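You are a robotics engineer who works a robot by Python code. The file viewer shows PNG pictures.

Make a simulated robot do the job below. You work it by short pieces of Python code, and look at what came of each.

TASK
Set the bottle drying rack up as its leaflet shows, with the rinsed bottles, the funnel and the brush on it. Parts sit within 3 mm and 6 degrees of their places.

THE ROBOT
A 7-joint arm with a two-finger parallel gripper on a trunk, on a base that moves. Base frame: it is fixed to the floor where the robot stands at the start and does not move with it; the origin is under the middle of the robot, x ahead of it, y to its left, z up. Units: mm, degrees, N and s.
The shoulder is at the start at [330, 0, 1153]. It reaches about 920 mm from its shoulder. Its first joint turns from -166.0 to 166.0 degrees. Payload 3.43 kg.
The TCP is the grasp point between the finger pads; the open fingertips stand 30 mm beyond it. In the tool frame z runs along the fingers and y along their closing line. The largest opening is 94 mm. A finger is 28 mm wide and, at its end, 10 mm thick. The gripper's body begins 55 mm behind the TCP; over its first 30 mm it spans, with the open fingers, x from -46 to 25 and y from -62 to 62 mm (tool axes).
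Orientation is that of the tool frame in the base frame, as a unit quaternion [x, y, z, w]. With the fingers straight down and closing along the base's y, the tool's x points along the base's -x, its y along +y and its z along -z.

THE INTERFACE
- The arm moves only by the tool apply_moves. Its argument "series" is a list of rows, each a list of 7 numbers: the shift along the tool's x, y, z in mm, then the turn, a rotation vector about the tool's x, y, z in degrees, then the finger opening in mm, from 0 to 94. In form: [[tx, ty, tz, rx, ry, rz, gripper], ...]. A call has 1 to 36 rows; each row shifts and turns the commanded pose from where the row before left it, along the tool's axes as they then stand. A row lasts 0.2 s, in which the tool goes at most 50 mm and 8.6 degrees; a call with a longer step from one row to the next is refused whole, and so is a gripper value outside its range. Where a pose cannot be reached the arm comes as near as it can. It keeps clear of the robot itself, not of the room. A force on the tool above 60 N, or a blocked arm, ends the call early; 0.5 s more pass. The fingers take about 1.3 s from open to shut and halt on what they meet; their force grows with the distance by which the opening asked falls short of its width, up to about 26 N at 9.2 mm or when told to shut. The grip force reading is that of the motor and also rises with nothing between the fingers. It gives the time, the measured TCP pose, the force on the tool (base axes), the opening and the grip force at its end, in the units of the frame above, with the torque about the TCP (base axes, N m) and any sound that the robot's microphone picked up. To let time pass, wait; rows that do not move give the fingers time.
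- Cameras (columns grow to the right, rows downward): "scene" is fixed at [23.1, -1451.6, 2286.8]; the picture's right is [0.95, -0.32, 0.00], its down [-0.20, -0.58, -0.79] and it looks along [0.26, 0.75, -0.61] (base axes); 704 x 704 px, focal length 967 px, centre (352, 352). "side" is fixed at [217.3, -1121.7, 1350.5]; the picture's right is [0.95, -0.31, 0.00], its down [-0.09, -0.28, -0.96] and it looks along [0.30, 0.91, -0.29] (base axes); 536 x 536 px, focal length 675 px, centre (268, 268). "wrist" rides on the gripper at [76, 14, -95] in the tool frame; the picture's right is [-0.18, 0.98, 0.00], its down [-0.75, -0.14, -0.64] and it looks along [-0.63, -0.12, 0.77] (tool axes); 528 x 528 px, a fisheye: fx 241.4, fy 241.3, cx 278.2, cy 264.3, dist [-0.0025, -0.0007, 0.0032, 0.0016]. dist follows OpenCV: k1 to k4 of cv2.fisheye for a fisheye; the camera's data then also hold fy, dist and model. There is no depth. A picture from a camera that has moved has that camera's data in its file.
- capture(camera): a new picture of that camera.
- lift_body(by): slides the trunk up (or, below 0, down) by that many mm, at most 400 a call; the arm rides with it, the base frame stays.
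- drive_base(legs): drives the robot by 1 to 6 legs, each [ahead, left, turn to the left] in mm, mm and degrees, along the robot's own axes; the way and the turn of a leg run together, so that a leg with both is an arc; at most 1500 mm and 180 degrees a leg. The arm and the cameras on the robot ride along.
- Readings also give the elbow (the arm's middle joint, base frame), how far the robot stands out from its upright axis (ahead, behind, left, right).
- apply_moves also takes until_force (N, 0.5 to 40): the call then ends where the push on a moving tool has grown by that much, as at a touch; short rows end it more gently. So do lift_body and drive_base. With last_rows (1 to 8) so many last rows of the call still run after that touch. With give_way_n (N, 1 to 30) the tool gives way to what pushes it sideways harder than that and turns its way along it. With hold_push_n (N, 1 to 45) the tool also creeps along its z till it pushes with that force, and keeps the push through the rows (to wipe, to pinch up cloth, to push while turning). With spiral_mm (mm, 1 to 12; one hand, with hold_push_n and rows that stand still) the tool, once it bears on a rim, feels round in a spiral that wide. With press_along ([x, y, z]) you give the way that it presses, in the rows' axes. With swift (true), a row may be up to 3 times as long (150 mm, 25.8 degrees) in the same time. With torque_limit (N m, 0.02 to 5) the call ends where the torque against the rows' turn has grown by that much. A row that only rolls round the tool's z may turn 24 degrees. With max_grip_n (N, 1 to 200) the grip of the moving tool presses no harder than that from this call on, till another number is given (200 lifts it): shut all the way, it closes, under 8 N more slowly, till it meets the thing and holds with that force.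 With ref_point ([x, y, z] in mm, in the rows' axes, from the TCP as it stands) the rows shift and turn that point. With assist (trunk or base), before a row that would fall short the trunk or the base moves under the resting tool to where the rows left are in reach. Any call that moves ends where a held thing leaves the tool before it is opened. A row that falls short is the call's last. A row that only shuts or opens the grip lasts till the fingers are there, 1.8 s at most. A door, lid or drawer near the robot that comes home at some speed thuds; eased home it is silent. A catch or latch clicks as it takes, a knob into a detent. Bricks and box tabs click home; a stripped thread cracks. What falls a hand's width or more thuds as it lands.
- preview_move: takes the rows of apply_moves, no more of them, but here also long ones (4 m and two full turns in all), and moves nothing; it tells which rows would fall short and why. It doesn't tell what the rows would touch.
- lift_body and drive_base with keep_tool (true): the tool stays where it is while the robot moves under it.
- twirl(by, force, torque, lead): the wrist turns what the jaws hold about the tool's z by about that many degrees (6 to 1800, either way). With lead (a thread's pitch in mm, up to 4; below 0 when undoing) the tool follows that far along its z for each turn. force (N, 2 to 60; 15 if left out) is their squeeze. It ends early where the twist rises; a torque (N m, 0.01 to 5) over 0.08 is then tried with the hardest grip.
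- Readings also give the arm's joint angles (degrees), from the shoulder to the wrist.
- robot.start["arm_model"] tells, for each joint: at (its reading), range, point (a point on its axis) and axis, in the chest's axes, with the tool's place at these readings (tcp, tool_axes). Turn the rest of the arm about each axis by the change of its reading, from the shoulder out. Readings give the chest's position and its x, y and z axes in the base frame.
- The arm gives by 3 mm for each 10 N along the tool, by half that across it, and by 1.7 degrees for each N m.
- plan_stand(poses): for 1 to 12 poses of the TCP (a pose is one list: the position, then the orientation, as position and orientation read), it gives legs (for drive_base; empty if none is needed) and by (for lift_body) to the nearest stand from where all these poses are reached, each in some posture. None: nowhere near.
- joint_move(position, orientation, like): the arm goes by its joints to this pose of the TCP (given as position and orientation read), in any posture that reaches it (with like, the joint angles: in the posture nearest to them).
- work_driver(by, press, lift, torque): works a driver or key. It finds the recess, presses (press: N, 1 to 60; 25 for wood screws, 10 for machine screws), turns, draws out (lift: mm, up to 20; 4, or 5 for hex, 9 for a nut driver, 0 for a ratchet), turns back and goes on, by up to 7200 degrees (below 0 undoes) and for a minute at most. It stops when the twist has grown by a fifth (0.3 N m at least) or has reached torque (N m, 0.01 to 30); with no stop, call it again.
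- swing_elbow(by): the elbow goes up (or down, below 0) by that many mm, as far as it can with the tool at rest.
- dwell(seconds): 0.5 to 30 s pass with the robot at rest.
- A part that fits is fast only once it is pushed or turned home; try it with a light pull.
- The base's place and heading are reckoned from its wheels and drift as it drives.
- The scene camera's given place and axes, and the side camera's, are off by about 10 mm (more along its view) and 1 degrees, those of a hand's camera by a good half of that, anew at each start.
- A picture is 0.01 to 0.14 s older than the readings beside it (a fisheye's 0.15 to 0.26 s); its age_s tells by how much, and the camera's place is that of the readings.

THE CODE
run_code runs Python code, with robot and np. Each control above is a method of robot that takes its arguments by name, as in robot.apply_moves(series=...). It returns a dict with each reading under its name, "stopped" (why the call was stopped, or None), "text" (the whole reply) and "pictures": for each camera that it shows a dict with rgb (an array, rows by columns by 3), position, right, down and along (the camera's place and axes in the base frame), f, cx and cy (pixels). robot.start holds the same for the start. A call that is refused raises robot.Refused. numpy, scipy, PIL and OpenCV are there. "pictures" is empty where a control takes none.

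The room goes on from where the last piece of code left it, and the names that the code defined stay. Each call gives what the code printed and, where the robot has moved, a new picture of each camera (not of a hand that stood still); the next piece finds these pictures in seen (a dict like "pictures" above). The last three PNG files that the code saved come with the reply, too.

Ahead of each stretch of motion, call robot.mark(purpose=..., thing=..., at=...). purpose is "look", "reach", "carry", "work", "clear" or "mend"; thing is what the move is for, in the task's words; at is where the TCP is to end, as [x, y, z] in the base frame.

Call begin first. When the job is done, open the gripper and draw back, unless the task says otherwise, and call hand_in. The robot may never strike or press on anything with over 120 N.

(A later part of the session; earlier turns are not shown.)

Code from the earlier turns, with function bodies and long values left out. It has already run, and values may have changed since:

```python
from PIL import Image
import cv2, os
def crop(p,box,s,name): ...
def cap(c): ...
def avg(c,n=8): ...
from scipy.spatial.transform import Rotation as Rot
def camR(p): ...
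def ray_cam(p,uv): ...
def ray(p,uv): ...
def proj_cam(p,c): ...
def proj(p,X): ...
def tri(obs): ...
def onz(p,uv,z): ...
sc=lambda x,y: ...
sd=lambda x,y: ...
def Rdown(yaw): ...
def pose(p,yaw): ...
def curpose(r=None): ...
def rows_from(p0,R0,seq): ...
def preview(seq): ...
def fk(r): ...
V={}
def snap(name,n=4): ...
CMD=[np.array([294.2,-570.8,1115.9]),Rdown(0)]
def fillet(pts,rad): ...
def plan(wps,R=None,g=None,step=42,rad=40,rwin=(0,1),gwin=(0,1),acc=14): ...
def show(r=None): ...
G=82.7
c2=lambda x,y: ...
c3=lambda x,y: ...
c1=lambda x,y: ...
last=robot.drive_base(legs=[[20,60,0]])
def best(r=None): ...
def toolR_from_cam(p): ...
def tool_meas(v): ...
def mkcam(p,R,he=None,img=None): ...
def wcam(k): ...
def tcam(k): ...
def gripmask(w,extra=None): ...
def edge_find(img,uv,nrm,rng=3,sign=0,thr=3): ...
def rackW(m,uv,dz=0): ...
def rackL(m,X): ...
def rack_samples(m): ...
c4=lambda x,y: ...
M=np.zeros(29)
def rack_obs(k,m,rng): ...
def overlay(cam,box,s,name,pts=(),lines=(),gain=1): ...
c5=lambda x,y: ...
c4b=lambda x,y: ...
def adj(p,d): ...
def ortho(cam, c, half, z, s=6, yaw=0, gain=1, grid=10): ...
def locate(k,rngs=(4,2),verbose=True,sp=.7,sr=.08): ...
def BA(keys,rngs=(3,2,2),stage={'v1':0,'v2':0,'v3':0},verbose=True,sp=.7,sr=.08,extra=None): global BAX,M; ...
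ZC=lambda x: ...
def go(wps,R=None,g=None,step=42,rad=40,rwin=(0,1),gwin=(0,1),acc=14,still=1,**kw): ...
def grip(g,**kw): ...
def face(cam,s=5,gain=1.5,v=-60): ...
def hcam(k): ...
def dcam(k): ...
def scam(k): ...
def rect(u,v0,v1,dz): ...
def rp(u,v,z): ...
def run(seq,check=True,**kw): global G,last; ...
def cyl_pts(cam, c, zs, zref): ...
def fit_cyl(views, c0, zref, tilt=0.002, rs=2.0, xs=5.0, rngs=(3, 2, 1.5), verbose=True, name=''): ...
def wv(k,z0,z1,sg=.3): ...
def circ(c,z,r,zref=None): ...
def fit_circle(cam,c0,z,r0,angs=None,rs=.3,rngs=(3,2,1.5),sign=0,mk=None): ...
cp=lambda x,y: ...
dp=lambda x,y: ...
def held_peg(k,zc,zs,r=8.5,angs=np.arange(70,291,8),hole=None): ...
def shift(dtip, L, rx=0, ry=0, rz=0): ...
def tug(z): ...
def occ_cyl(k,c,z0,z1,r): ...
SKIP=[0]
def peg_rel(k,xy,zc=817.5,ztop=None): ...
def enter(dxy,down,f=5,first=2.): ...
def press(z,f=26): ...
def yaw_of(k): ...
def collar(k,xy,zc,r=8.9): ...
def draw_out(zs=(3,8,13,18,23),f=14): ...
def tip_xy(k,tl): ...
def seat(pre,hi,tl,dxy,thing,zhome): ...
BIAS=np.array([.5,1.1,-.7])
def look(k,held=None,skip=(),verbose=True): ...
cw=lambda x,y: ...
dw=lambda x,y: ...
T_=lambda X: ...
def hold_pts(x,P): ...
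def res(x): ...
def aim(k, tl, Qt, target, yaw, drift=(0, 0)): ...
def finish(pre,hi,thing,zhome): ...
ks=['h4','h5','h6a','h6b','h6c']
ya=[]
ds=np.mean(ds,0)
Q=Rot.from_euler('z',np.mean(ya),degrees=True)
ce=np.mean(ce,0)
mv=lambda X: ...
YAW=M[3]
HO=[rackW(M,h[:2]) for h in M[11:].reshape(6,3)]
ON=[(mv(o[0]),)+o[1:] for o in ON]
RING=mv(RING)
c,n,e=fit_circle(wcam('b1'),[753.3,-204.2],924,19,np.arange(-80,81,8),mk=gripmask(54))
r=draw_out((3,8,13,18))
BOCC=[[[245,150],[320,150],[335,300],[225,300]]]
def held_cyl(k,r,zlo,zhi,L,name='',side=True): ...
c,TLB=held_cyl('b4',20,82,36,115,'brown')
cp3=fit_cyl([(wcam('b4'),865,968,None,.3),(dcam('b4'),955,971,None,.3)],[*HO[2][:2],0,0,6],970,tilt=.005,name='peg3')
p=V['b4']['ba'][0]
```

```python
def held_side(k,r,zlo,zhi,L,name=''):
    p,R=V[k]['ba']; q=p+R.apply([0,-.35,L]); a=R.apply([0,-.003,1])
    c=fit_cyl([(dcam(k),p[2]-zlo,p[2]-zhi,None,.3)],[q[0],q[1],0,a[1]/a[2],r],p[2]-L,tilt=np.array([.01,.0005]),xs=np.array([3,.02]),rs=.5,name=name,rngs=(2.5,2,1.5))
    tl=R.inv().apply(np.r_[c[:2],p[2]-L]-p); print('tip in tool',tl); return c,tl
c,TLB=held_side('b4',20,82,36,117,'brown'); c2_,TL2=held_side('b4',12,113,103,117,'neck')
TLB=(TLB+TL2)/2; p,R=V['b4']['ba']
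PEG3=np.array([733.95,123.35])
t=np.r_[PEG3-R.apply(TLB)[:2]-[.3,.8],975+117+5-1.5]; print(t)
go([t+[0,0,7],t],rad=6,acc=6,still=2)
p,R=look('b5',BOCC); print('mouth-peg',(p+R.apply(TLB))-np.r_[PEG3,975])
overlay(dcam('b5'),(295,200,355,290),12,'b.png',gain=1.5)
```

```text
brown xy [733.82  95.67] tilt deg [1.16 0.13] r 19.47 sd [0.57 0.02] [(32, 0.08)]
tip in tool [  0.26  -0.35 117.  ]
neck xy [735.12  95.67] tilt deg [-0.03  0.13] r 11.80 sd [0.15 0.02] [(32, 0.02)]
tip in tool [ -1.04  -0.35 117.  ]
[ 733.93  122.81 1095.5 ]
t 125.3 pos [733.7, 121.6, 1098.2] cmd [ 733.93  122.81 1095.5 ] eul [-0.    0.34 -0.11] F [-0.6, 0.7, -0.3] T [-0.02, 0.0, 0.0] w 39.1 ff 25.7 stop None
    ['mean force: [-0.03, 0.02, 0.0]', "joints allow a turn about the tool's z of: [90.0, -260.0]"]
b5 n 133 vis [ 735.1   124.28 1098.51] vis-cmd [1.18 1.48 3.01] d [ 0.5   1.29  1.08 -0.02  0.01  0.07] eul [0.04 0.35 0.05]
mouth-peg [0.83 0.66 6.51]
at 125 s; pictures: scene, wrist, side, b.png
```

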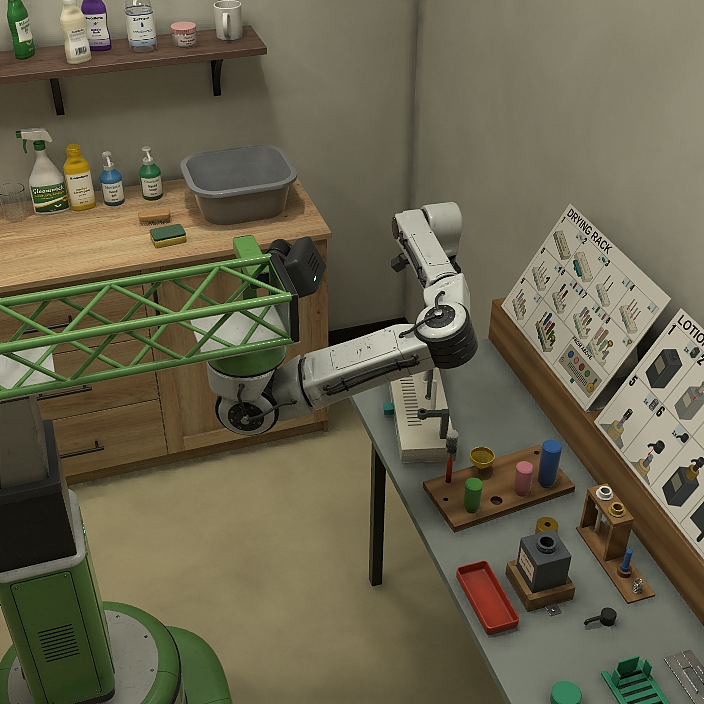

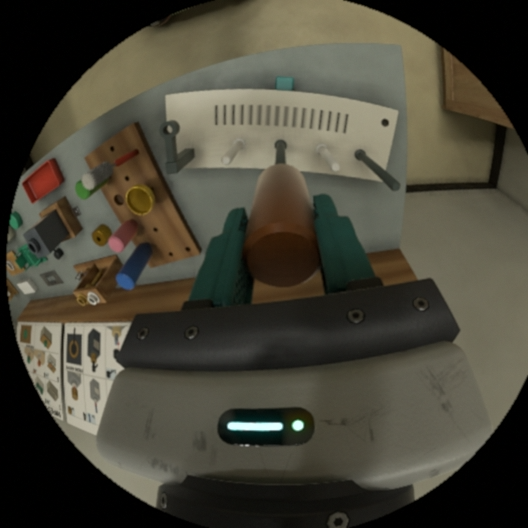

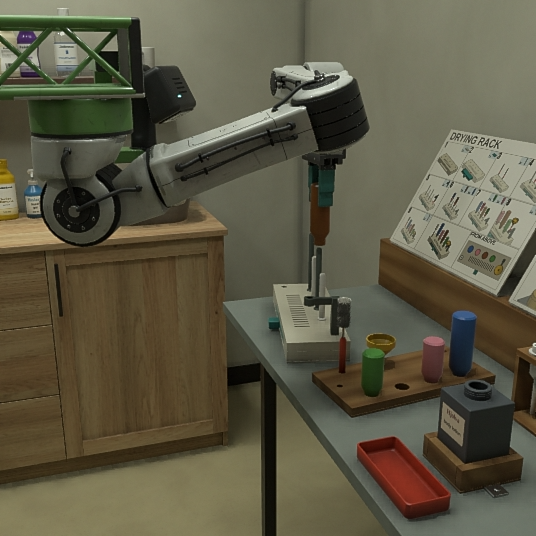

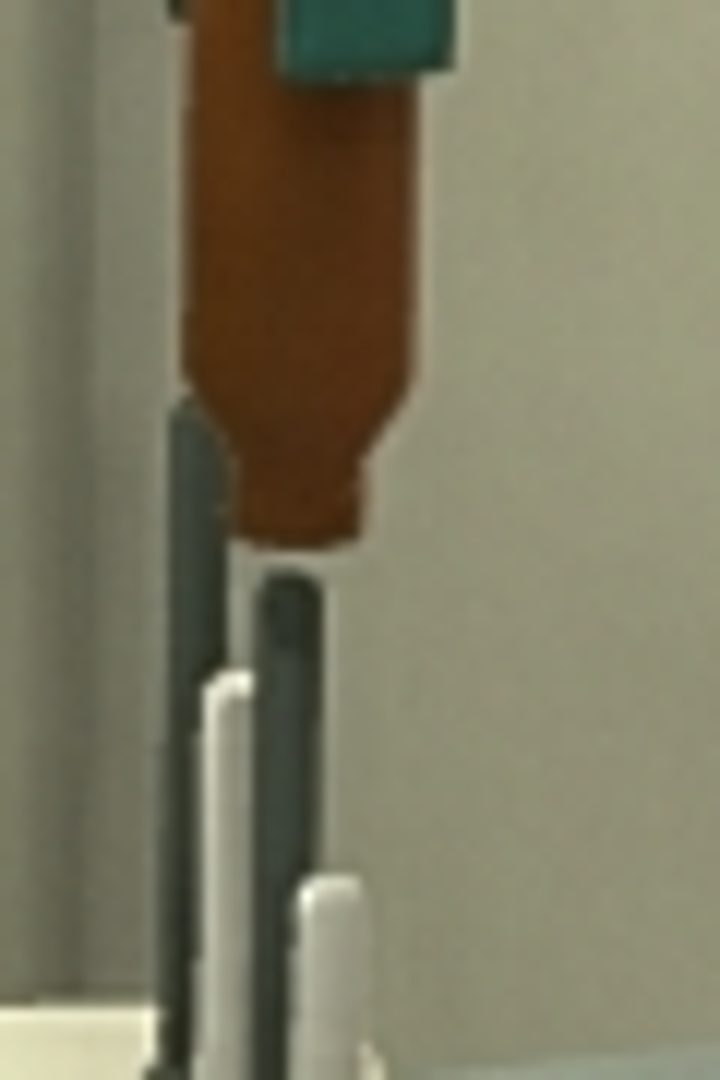

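```python
p=CMD[0]+[-.7,-.4,-2]
r=go([p,np.r_[p[:2],958]],step=5,acc=5,rad=1,until_force=4,still=0)
p,R=look('b6',BOCC); print('mouth-peg',(p+R.apply(TLB))-np.r_[HO[2][:2],842])
overlay(dcam('b6'),(295,225,355,325),10,'b.png',gain=1.5)
```

```text
t 131.6 pos [734.3, 122.5, 969.0] cmd [733.23 122.41 968.32] eul [0.   0.34 0.  ] F [0.1, 0.6, 1.6] T [0.06, 0.03, 0.0] w 39.1 ff 25.9 stop stopped in row 29: the force on the tool changed by as much as was asked; the commanded pose now lies on the row's line, as far along as the tool got
    ["joints allow a turn about the tool's z of: [80.0, -260.0]", "stopped in row 29: the force on the tool changed by as much as was asked; the commanded pose now lies on the row's line, as far along as the tool got"]
b6 n 131 vis [735.02 123.29 968.57] vis-cmd [1.8  0.89 0.26] d [ 0.46 -0.03  0.17  0.07 -0.    0.03] eul [0.11 0.33 0.06]
mouth-peg [ 1.04 -0.36  9.57]
at 132 s; pictures: scene, wrist, side, b.png
```

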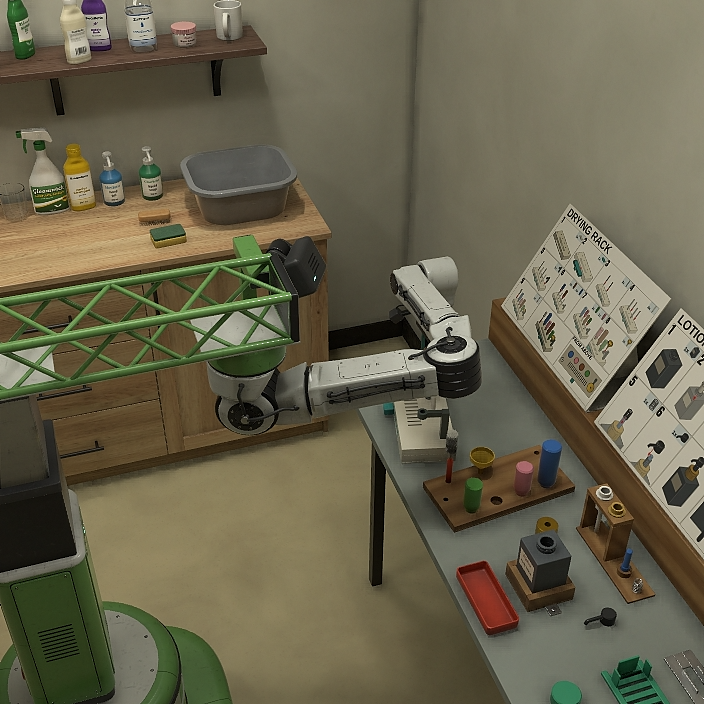

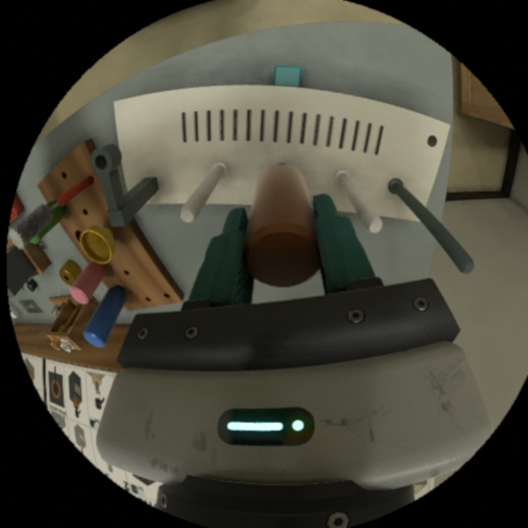

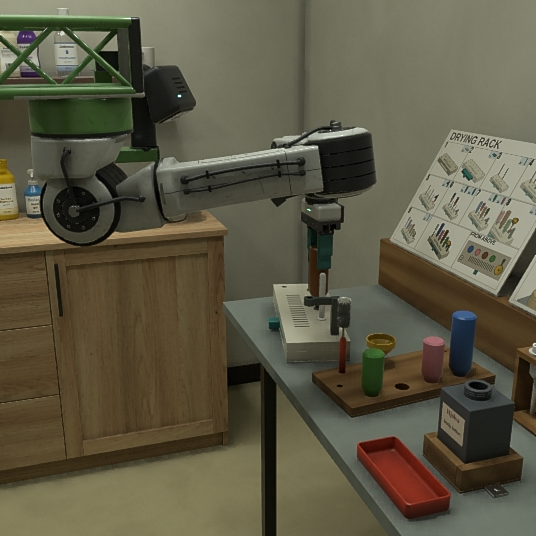

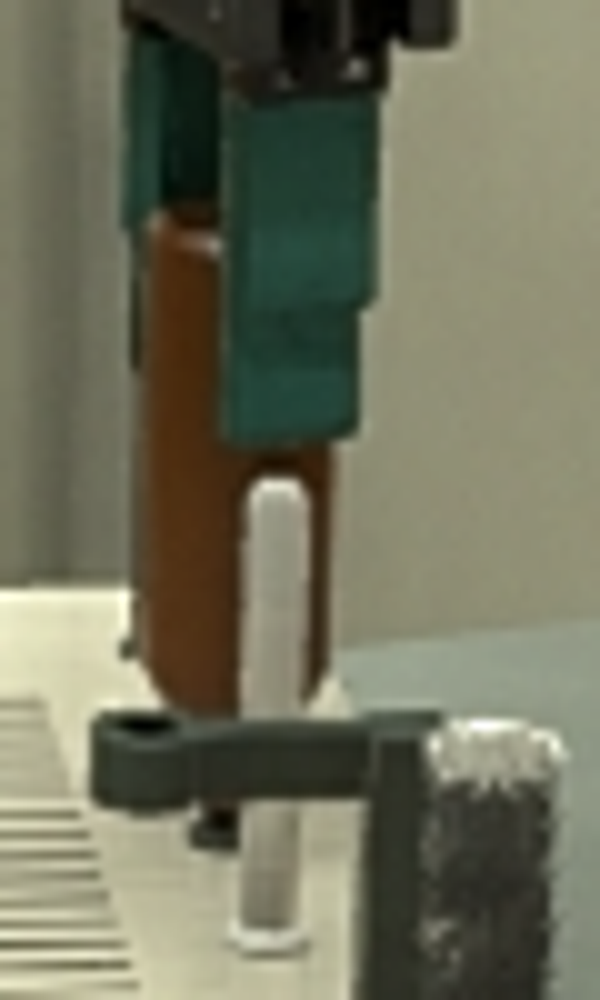

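```python
ON.append((HO[2],850,978,22))
robot.mark(purpose='clear',thing='brown bottle',at=[733,122,1025])
grip(53)
robot.mark(purpose='reach',thing='blue bottle',at=[873,-193,918])
go([CMD[0]+[4,0,72],[868,-180,995],[872.4,-192.8,973]],R=Rot.from_rotvec([0,-.3,0],degrees=True)*CMD[1],rad=[24,14],rwin=(.3,.9),still=2)
def top_circle(k,xy,z,r,name=''):
    p,R=V[k]['ba']; c,n,e=fit_circle(wcam(k),xy,z,r,np.arange(-96,97,6)+yaw_of(k),mk=gripmask(V[k]['r']['width']))
    print(name,c,n,e,'tool',R.inv().apply(np.r_[c[:2],z]-p)); return c
p,R=look('c1'); c=top_circle('c1',[872.8,-193],923,20,'blue')
fit_cyl([wv('c1',845,915),(dcam('b4'),838,918,None,.3),wv('b6',845,915),wv('q5',845,915)],[872.8,-193,0,0,20],910,tilt=.01,name='blue')
overlay(wcam('c1'),(200,130,370,280),6,'a.png',lines=[circ(c,923,c[2])],gain=1.5)
overlay(dcam('c1'),(295,225,355,325),10,'b.png',lines=[circ(HO[2],974,20),circ(HO[2],880,20)],gain=1.5)
```

```text
t 132.4 pos [732.8, 121.9, 969.7] cmd [733.23 122.41 968.32] eul [0.   0.34 0.  ] F [-0.1, 1.2, 0.1] T [0.02, 0.02, -0.02] w 53.1 ff 0.0 stop None
    ['mean force: [-0.01, 0.2, 0.95]', "joints allow a turn about the tool's z of: [80.0, -260.0]"]
t 135.6 pos [872.3, -194.1, 973.6] cmd [ 872.4 -192.8  973. ] eul [ 0.11 -0.    0.11] F [-0.5, -0.1, 0.1] T [0.02, 0.01, -0.03] w 53.1 ff 0.1 stop None
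    ['mean force: [-0.07, -0.02, -0.26]', "joints allow a turn about the tool's z of: [130.0, -210.0]"]
c1 n 0 vis [ 872.94 -192.65  973.25] vis-cmd [0.54 0.15 0.25] d [0. 0. 0. 0. 0. 0.] eul [0.11 0.02 0.14]
blue [ 874.54 -191.63   20.19] 33 0.1 tool [-1.61  0.92 50.26]
blue xy [ 872.99 -192.89] tilt deg [-0.29 -0.14] r 19.17 sd [0.2  0.23] [(13, 0.26), (32, 0.15), (32, 0.23), (31, 0.23)]
at 136 s; pictures: scene, wrist, side, a.png, b.png
```

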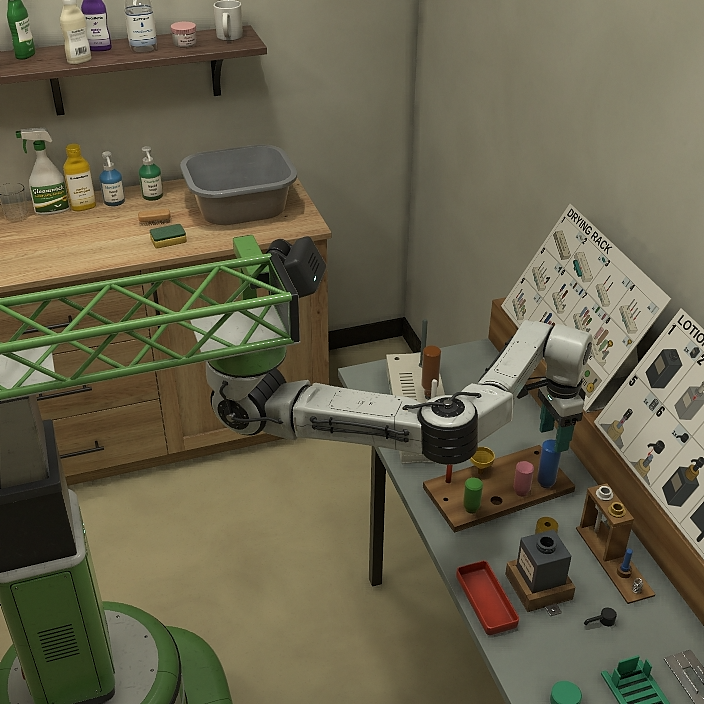

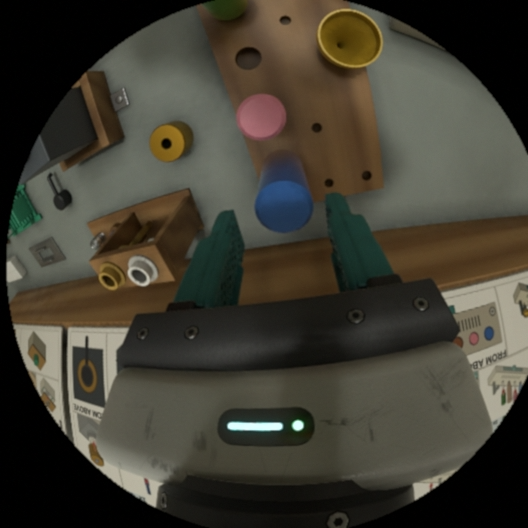

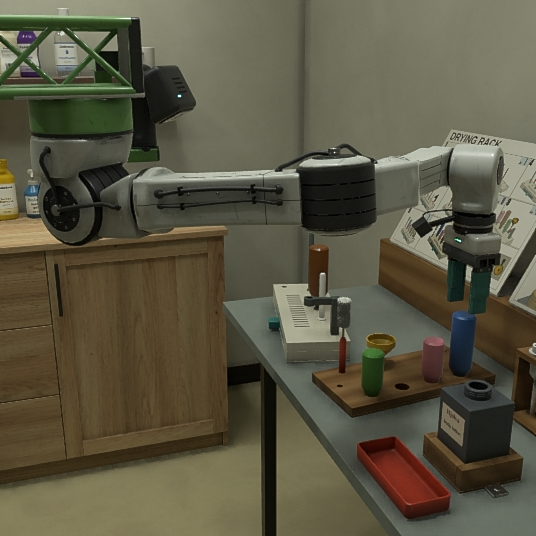

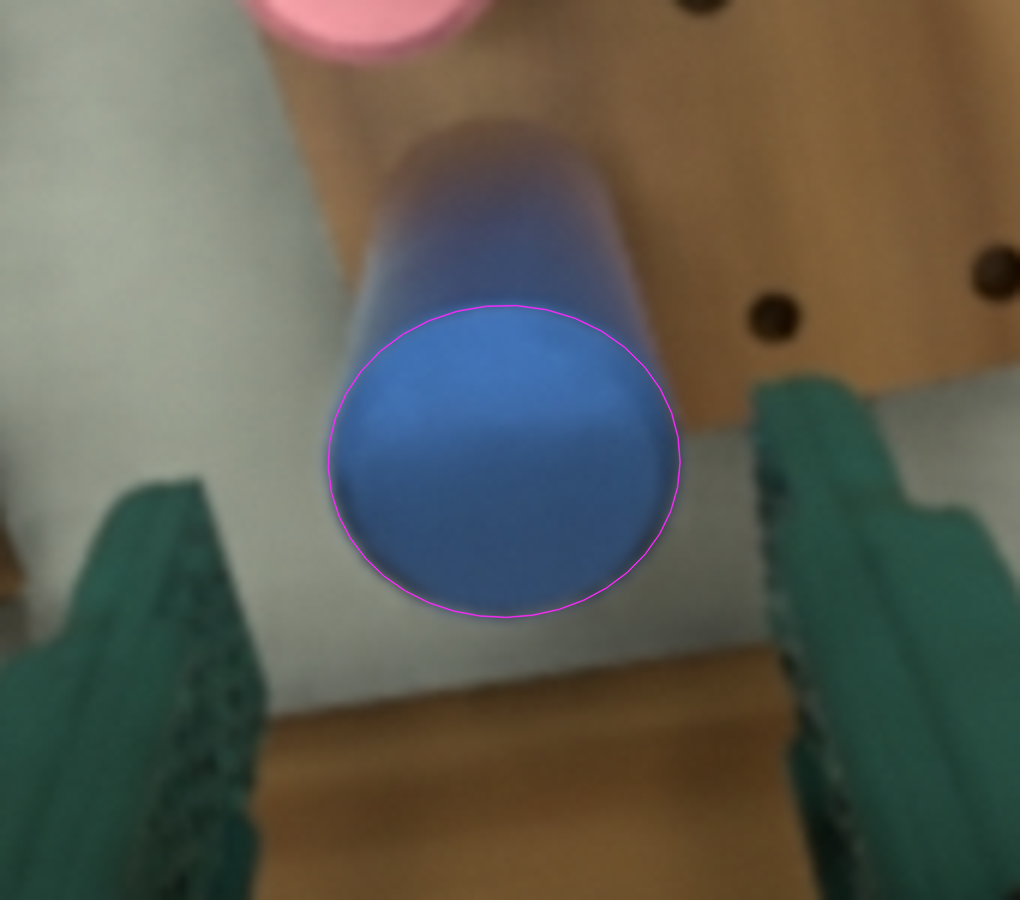

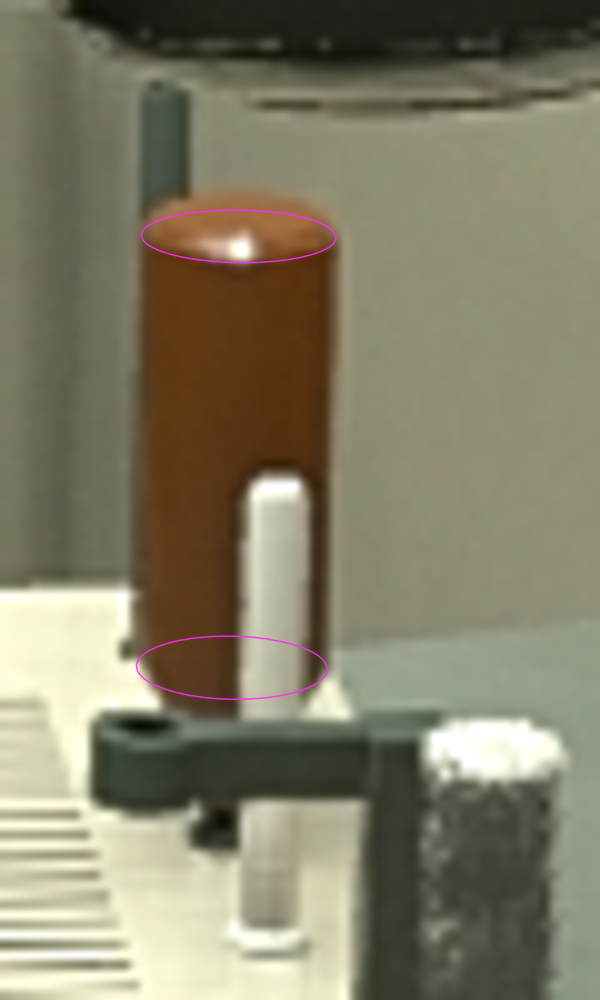

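```python
go([[873.0,-192.1,950],[873.0,-192.1,917]],acc=9,rad=8,still=0)
grip(0); look('c2')
robot.mark(purpose='carry',thing='blue bottle',at=[764,240,969])
r=draw_out((3,8,13,18)); look('c3')
Image.fromarray(np.hstack([cv2.resize(np.clip(V[k]['w']['f32'][130:310,210:360]*1.7,0,255).astype(np.uint8),None,fx=3,fy=3,interpolation=cv2.INTER_CUBIC) for k in ('b3','c2','c3')])).save('a.png')
cp1=fit_cyl([(wcam('b4'),865,968,None,.3),(wcam('b5'),865,968,None,.3),(wcam('b6'),865,968,None,.3),(dcam('b4'),935,971,None,.3)],[*HO[0][:2],0,0,6],970,tilt=.005,name='peg1')
if not r['stopped']:
    t=np.r_[HO[0][:2]-[.6,.8],1096]
    go([np.r_[CMD[0][:2],985],[830,40,1090],t+[0,0,12],t],rad=[30,70,10],still=2)
    p,R=look('c4',BOCC); c,TLB=held_side('c4',20,82,36,117,'blue'); c2_,TL2=held_side('c4',12,113,103,117,'neck'); TLB=(TLB+TL2)/2
    print('mouth-peg',(p+R.apply(TLB))-np.r_[HO[0][:2],975])
    overlay(dcam('c4'),(280,170,350,270),10,'b.png',gain=1.5)
```

```text
t 137.1 pos [873.1, -193.9, 917.4] cmd [ 873.  -192.1  917. ] eul [ 0.11 -0.    0.11] F [-0.9, -1.0, 0.2] T [0.01, 0.01, 0.05] w 53.1 ff 0.0 stop None
    ["joints allow a turn about the tool's z of: [130.0, -210.0]"]
t 138.0 pos [873.8, -193.9, 917.4] cmd [ 873.  -192.1  917. ] eul [0.11 0.11 0.11] F [-0.2, 0.1, -0.3] T [0.01, -0.01, -0.01] w 39.1 ff 25.9 stop None
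    ['mean force: [-0.23, -0.26, 0.1]', "joints allow a turn about the tool's z of: [130.0, -210.0]"]
c2 n 0 vis [ 873.81 -192.37  916.14] vis-cmd [ 0.81 -0.27 -0.86] d [0. 0. 0. 0. 0. 0.] eul [0.12 0.05 0.11]
t 139.3 pos [872.7, -192.7, 935.8] cmd [ 873.  -192.1  935. ] eul [ 0.11 -0.    0.11] F [0.6, -0.1, -0.3] T [0.03, -0.01, -0.01] w 39.1 ff 25.9 stop None
    ["joints allow a turn about the tool's z of: [130.0, -210.0]"]
c3 n 0 vis [ 873.05 -191.89  934.81] vis-cmd [ 0.05  0.21 -0.19] d [0. 0. 0. 0. 0. 0.] eul [ 0.07 -0.02  0.15]
peg1 xy [764.78 241.3 ] tilt deg [-0.14  0.04] r 5.73 sd [0.26 0.33] [(32, 0.1), (32, 0.11), (32, 0.11), (32, 0.08)]
t 143.0 pos [761.3, 238.0, 1095.7] cmd [ 763.02  238.99 1096.  ] eul [0.11 0.11 0.11] F [0.7, -0.3, 0.1] T [-0.01, 0.04, -0.04] w 39.1 ff 26.2 stop None
    ['mean force: [0.1, 0.19, -0.53]', "joints allow a turn about the tool's z of: [90.0, -250.0]"]
c4 n 127 vis [ 762.42  239.96 1093.82] vis-cmd [-0.61  0.97 -2.18] d [ 0.29  1.3  -0.18 -0.06  0.01  0.04] eul [0.06 0.06 0.11]
blue xy [763.28 239.72] tilt deg [0.14 0.12] r 18.88 sd [0.42 0.02] [(32, 0.02)]
tip in tool [ -0.98  -0.35 117.  ]
neck xy [763.05 239.72] tilt deg [0.09 0.12] r 11.28 sd [0.18 0.02] [(32, 0.04)]
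tip in tool [ -0.75  -0.35 117.  ]
mouth-peg [-0.46 -0.07  1.82]
at 143 s; pictures: scene, wrist, side, a.png, b.png
```

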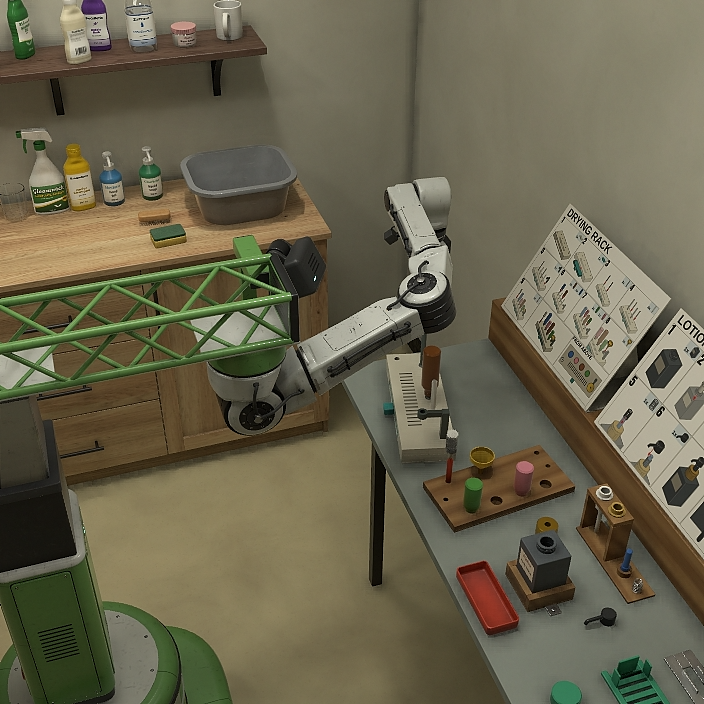

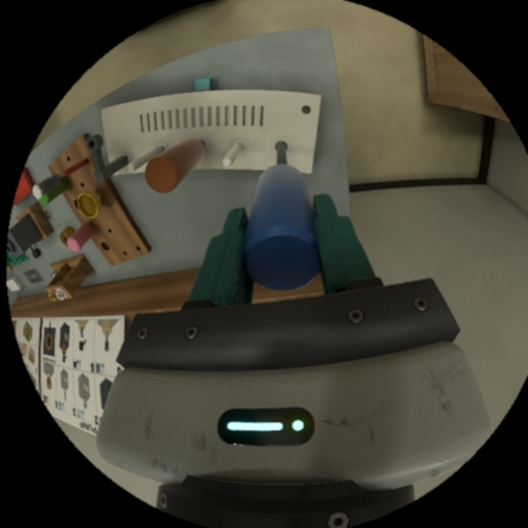

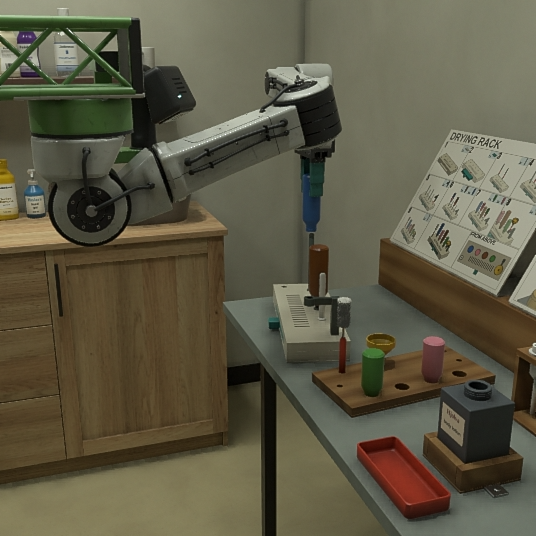

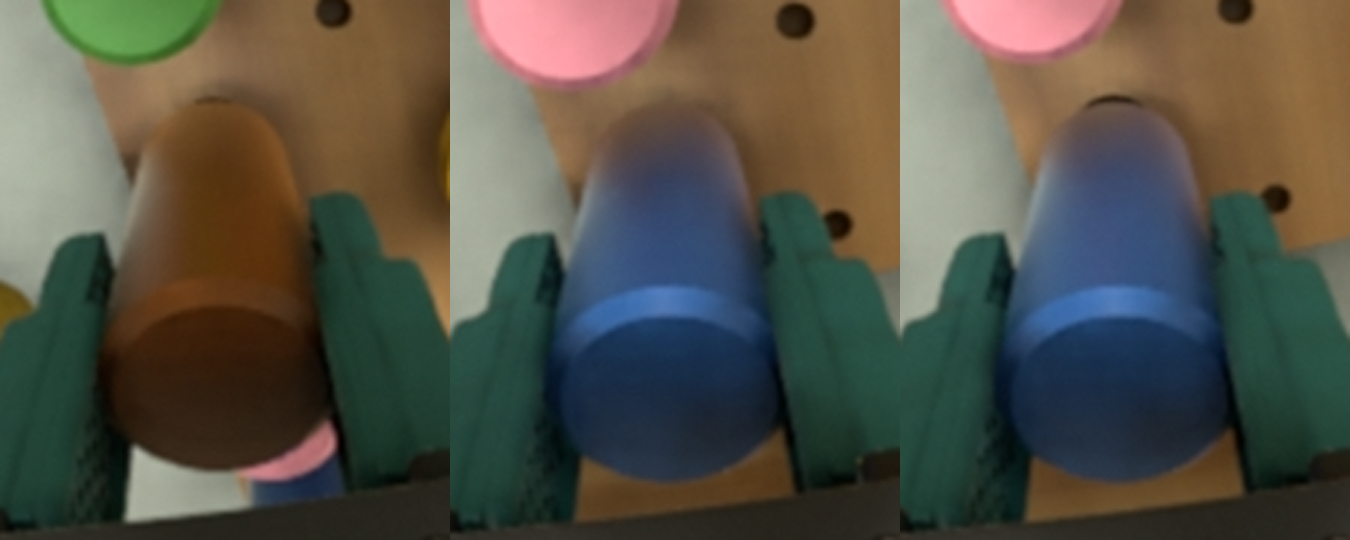

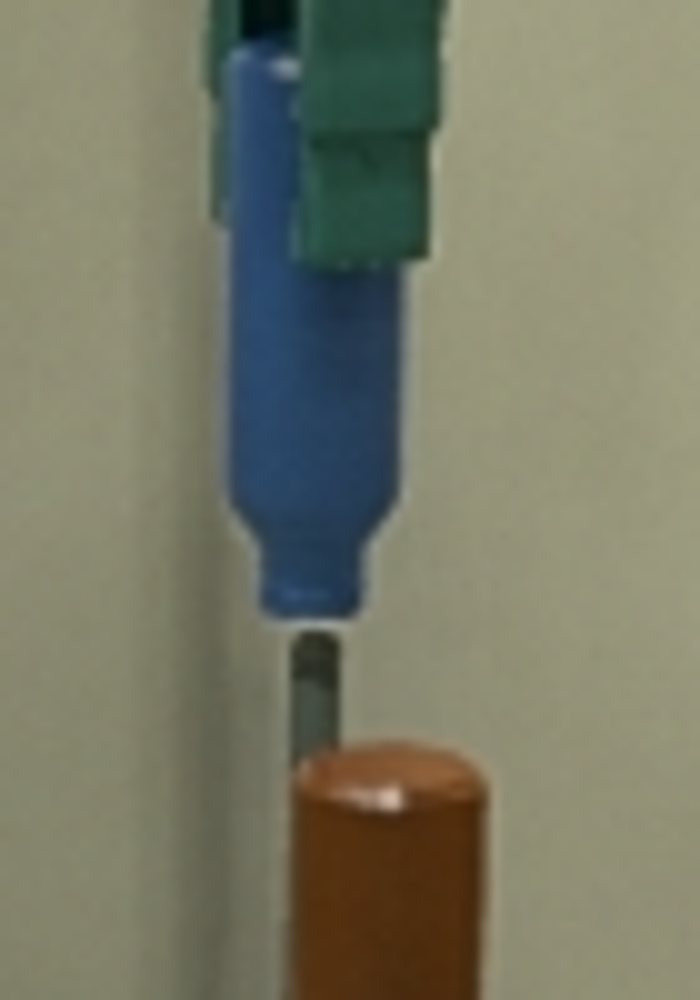

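```python
def lower(xy,zfast,zend,f=4,lead=(3,7,12)):
    z0=CMD[0][2]; seq=[(np.r_[xy,z0-d],CMD[1],G) for d in lead]; z=z0-lead[-1]; D=z-zfast; n=max(2,int(np.ceil(D/15)))
    w=np.sin(np.pi*(np.arange(n)+1)/(n+1))**.7; u=np.cumsum(w)/w.sum()
    seq+=[(np.r_[xy,z-D*a],CMD[1],G) for a in u]
    r=run(seq)
    if r['stopped'] or np.linalg.norm(r['ft_force'])>4: return r
    n=int(np.ceil((zfast-zend)/3))
    return run([(np.r_[xy,zfast+(zend-zfast)*i/n],CMD[1],G) for i in range(1,n+1)],until_force=f)
lower(CMD[0][:2]+[.1,0],974,958)
p,R=look('c5',BOCC); print('mouth-peg',(p+R.apply(TLB))-np.r_[HO[0][:2],842])
top_circle('c5',HO[0],974,20,'blue'); print(HO[0])
```

```text
t 145.5 pos [761.6, 239.2, 974.7] cmd [763.12 238.99 974.  ] eul [0.11 0.11 0.11] F [0.7, 0.3, -0.1] T [0.0, 0.04, -0.03] w 39.1 ff 26.2 stop None
    ["joints allow a turn about the tool's z of: [90.0, -250.0]"]
t 147.0 pos [763.3, 238.9, 966.6] cmd [763.12 238.99 964.91] eul [ 0.11 -0.    0.11] F [0.6, 0.3, 1.6] T [0.0, 0.02, 0.03] w 39.1 ff 25.8 stop stopped in row 5: the force on the tool changed by as much as was asked; the commanded pose now lies on the row's line, as far along as the tool got
    ["joints allow a turn about the tool's z of: [90.0, -250.0]", "stopped in row 5: the force on the tool changed by as much as was asked; the commanded pose now lies on the row's line, as far along as the tool got"]
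c5 n 125 vis [764.5  240.78 965.59] vis-cmd [1.37 1.79 0.68] d [ 0.21  0.96  0.31 -0.03  0.01  0.  ] eul [ 0.05 -0.01  0.15]
mouth-peg [1.76 0.74 6.59]
blue [765.16 240.56  20.  ] 10 0.05 tool [-0.66 -0.22 -8.41]
[763.62 239.79 841.84]
at 147 s; pictures: scene, wrist, side
```

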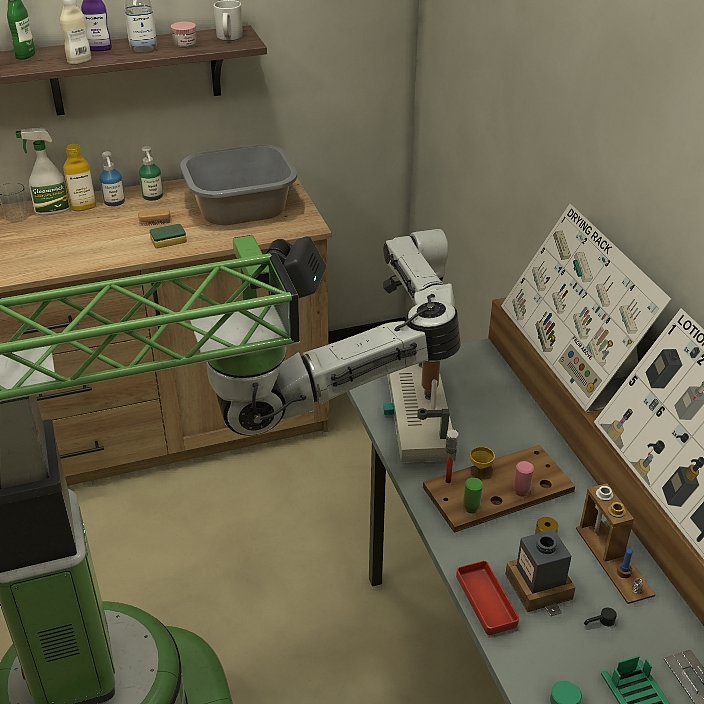

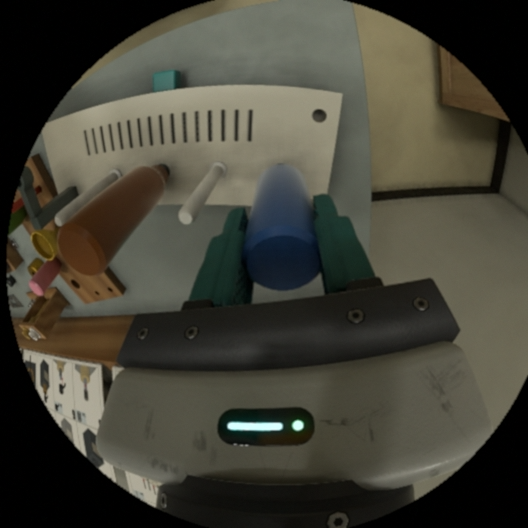

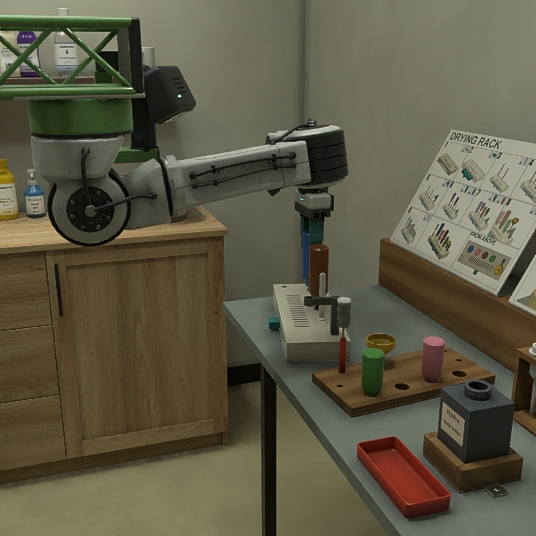

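```python
p=CMD[0]+[-1.3,-.7,.8]; run([(p,CMD[1],0),(p,CMD[1],0)],check=False)
p,R=look('c6',BOCC); top_circle('c6',HO[0],974,20,'blue')
ON.append((HO[0],850,978,22))
robot.mark(purpose='clear',thing='blue bottle',at=[762,238,1025])
grip(53)
robot.mark(purpose='reach',thing='green bottle',at=[694,-209,884])
go([CMD[0]+[0,0,78],[698,-190,1015],[693.6,-208,975],[693.6,-208,937]],R=YAW+90,g=49,rad=[24,22,15],rwin=(.16,.8),gwin=(.3,.5),still=2)
p,R=look('g1'); c=top_circle('g1',[694,-208.7],886.5,18,'green')
fit_cyl([(dcam('b4'),838,880,None,.3)],[c[0],c[1],0,0,18],870,tilt=.002,xs=1,name='green side')
overlay(wcam('g1'),(200,130,370,280),6,'a.png',lines=[circ(c,886.5,c[2])],gain=1.5)
```

```text
t 147.6 pos [761.3, 237.1, 967.9] cmd [761.82 238.29 965.71] eul [0.11 0.11 0.11] F [0.6, 1.1, -0.8] T [-0.01, -0.01, 0.01] w 39.1 ff 26.2 stop None
    ["joints allow a turn about the tool's z of: [90.0, -250.0]"]
c6 n 126 vis [763.12 238.96 965.81] vis-cmd [1.3  0.66 0.1 ] d [ 1.15  0.25 -0.47 -0.04  0.    0.01] eul [0.05 0.09 0.13]
blue [764.02 238.69  20.  ] 10 0.07 tool [-0.88 -0.26 -8.19]
t 148.4 pos [762.2, 237.9, 967.7] cmd [761.82 238.29 965.71] eul [0.11 0.11 0.11] F [0.4, -0.3, 0.3] T [0.02, -0.02, 0.0] w 53.3 ff 0.0 stop None
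    ['mean force: [0.03, 0.01, -0.07]', "joints allow a turn about the tool's z of: [90.0, -250.0]"]
t 152.3 pos [693.6, -207.9, 939.5] cmd [ 693.6 -208.   937. ] eul [ 0.07  0.09 75.78] F [-0.2, -0.6, 0.5] T [-0.01, 0.02, -0.01] w 49.3 ff 0.1 stop None
    ['mean force: [0.08, -0.45, -0.64]', "joints allow a turn about the tool's z of: [190.0, -150.0]"]
g1 n 0 vis [ 694.26 -207.19  938.91] vis-cmd [0.66 0.81 1.91] d [0. 0. 0. 0. 0. 0.] eul [ 0.1   0.1  75.67]
green [ 694.88 -208.56   18.22] 33 0.21 tool [ 1.08 -1.03 52.41]
green side xy [ 693.99 -208.27] tilt deg [-0.02  0.01] r 17.27 sd [0.6  1.12] [(32, 0.14)]
at 152 s; pictures: scene, wrist, side, a.png
```

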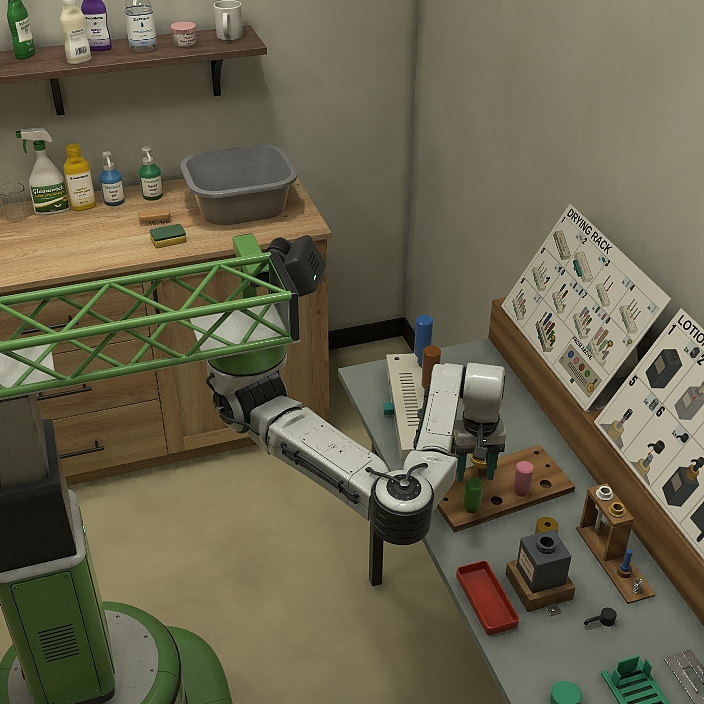

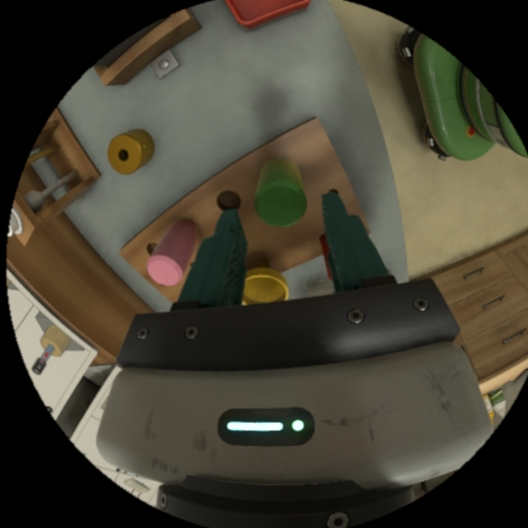

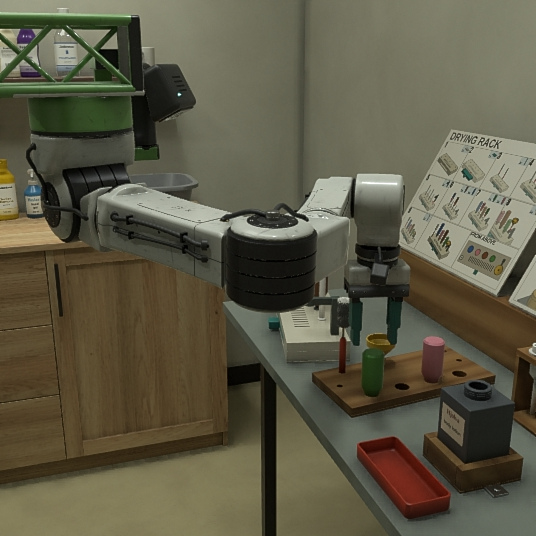

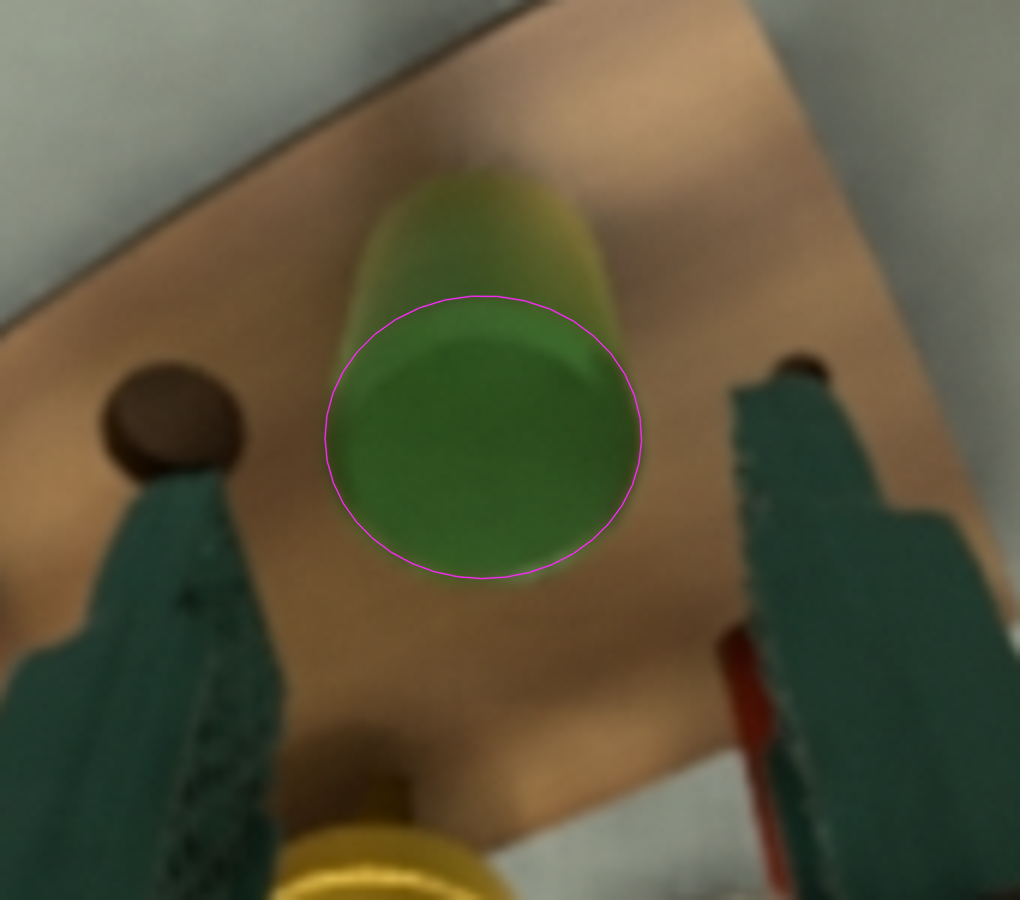

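```python
print(last['elbow'])
go([[694.0,-208.6,915],[694.0,-208.6,883.5]],acc=9,rad=8,still=0)
grip(0); look('g2'); top_circle('g2',[694.5,-208.5],886.5,18,'green')
robot.mark(purpose='carry',thing='green bottle',at=[719,65,935])
r=draw_out((3,8,13,18)); look('g3'); LG=V['g2']['ba'][0][2]-801.3; print(LG)
Image.fromarray(np.hstack([cv2.resize(np.clip(V[k]['w']['f32'][130:310,210:360]*1.7,0,255).astype(np.uint8),None,fx=3,fy=3,interpolation=cv2.INTER_CUBIC) for k in ('g2','g3')])).save('a.png')
if not r['stopped']:
    t=np.r_[HO[3][:2]-[1,.4],939+LG+6]
    go([np.r_[CMD[0][:2],1064],t+[0,0,26],t],rad=[45,18],still=2)
    p,R=look('g4',BOCC); c=top_circle('g4',p,p[2]-LG+85.2,18,'green'); print(HO[3])
    zs=p[2]-LG+27
    overlay(wcam('g4'),(210,120,360,300),7,'c.png',lines=[circ(c,p[2]-LG+85.2,18),circ(p,zs,18),circ(HO[3],939,6),circ(HO[3],843,9)],gain=1.5)
    overlay(dcam('g4'),(285,200,365,320),9,'b.png',lines=[circ(p,zs,18),circ(p,p[2]-LG,12)],gain=1.5)
```

```text
[444.1, -445.9, 1138.7]
t 153.7 pos [693.4, -209.0, 885.7] cmd [ 694.  -208.6  883.5] eul [ 0.07  0.09 75.78] F [-0.1, 0.0, 0.7] T [0.0, 0.0, -0.01] w 49.3 ff 0.0 stop None
    ["joints allow a turn about the tool's z of: [190.0, -150.0]"]
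t 154.9 pos [693.5, -209.0, 885.9] cmd [ 694.  -208.6  883.5] eul [ 0.07  0.09 75.78] F [0.0, 0.4, -0.6] T [0.02, -0.02, -0.01] w 34.7 ff 25.9 stop None
    ['mean force: [0.16, 0.05, -0.07]', "joints allow a turn about the tool's z of: [190.0, -150.0]"]
g2 n 0 vis [ 694.56 -208.16  884.97] vis-cmd [0.56 0.44 1.47] d [0. 0. 0. 0. 0. 0.] eul [ 0.16  0.12 75.72]
green [ 695.69 -206.56   17.06] 17 0.14 tool [-1.83 -0.7  -1.53]
t 156.2 pos [694.8, -209.3, 904.3] cmd [ 694.  -208.6  901.5] eul [ 0.07  0.09 75.78] F [0.8, 0.3, -0.6] T [0.02, 0.0, 0.03] w 34.7 ff 25.8 stop None
    ["joints allow a turn about the tool's z of: [190.0, -150.0]"]
g3 n 0 vis [ 695.09 -208.12  903.99] vis-cmd [1.09 0.48 2.49] d [0. 0. 0. 0. 0. 0.] eul [ 0.13  0.07 75.74]
83.67200209593943
t 159.5 pos [716.8, 64.4, 1030.9] cmd [ 717.72   64.93 1028.67] eul [ 0.07  0.09 75.78] F [0.9, 0.3, -0.6] T [-0.04, 0.01, 0.01] w 34.7 ff 26.2 stop None
    ['mean force: [-0.1, -0.24, -0.22]', "joints allow a turn about the tool's z of: [160.0, -180.0]"]
g4 n 52 vis [ 716.05   65.49 1031.79] vis-cmd [-1.66  0.56  3.11] d [-0.84  0.23  1.1   0.    0.01 -0.  ] eul [ 0.1   0.13 75.71]
green [717.27  67.72  16.48] 16 0.08 tool [-2.45 -0.62 -1.53]
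[718.72  65.33 841.84]
at 160 s; pictures: scene, wrist, side, a.png, c.png, b.png
```

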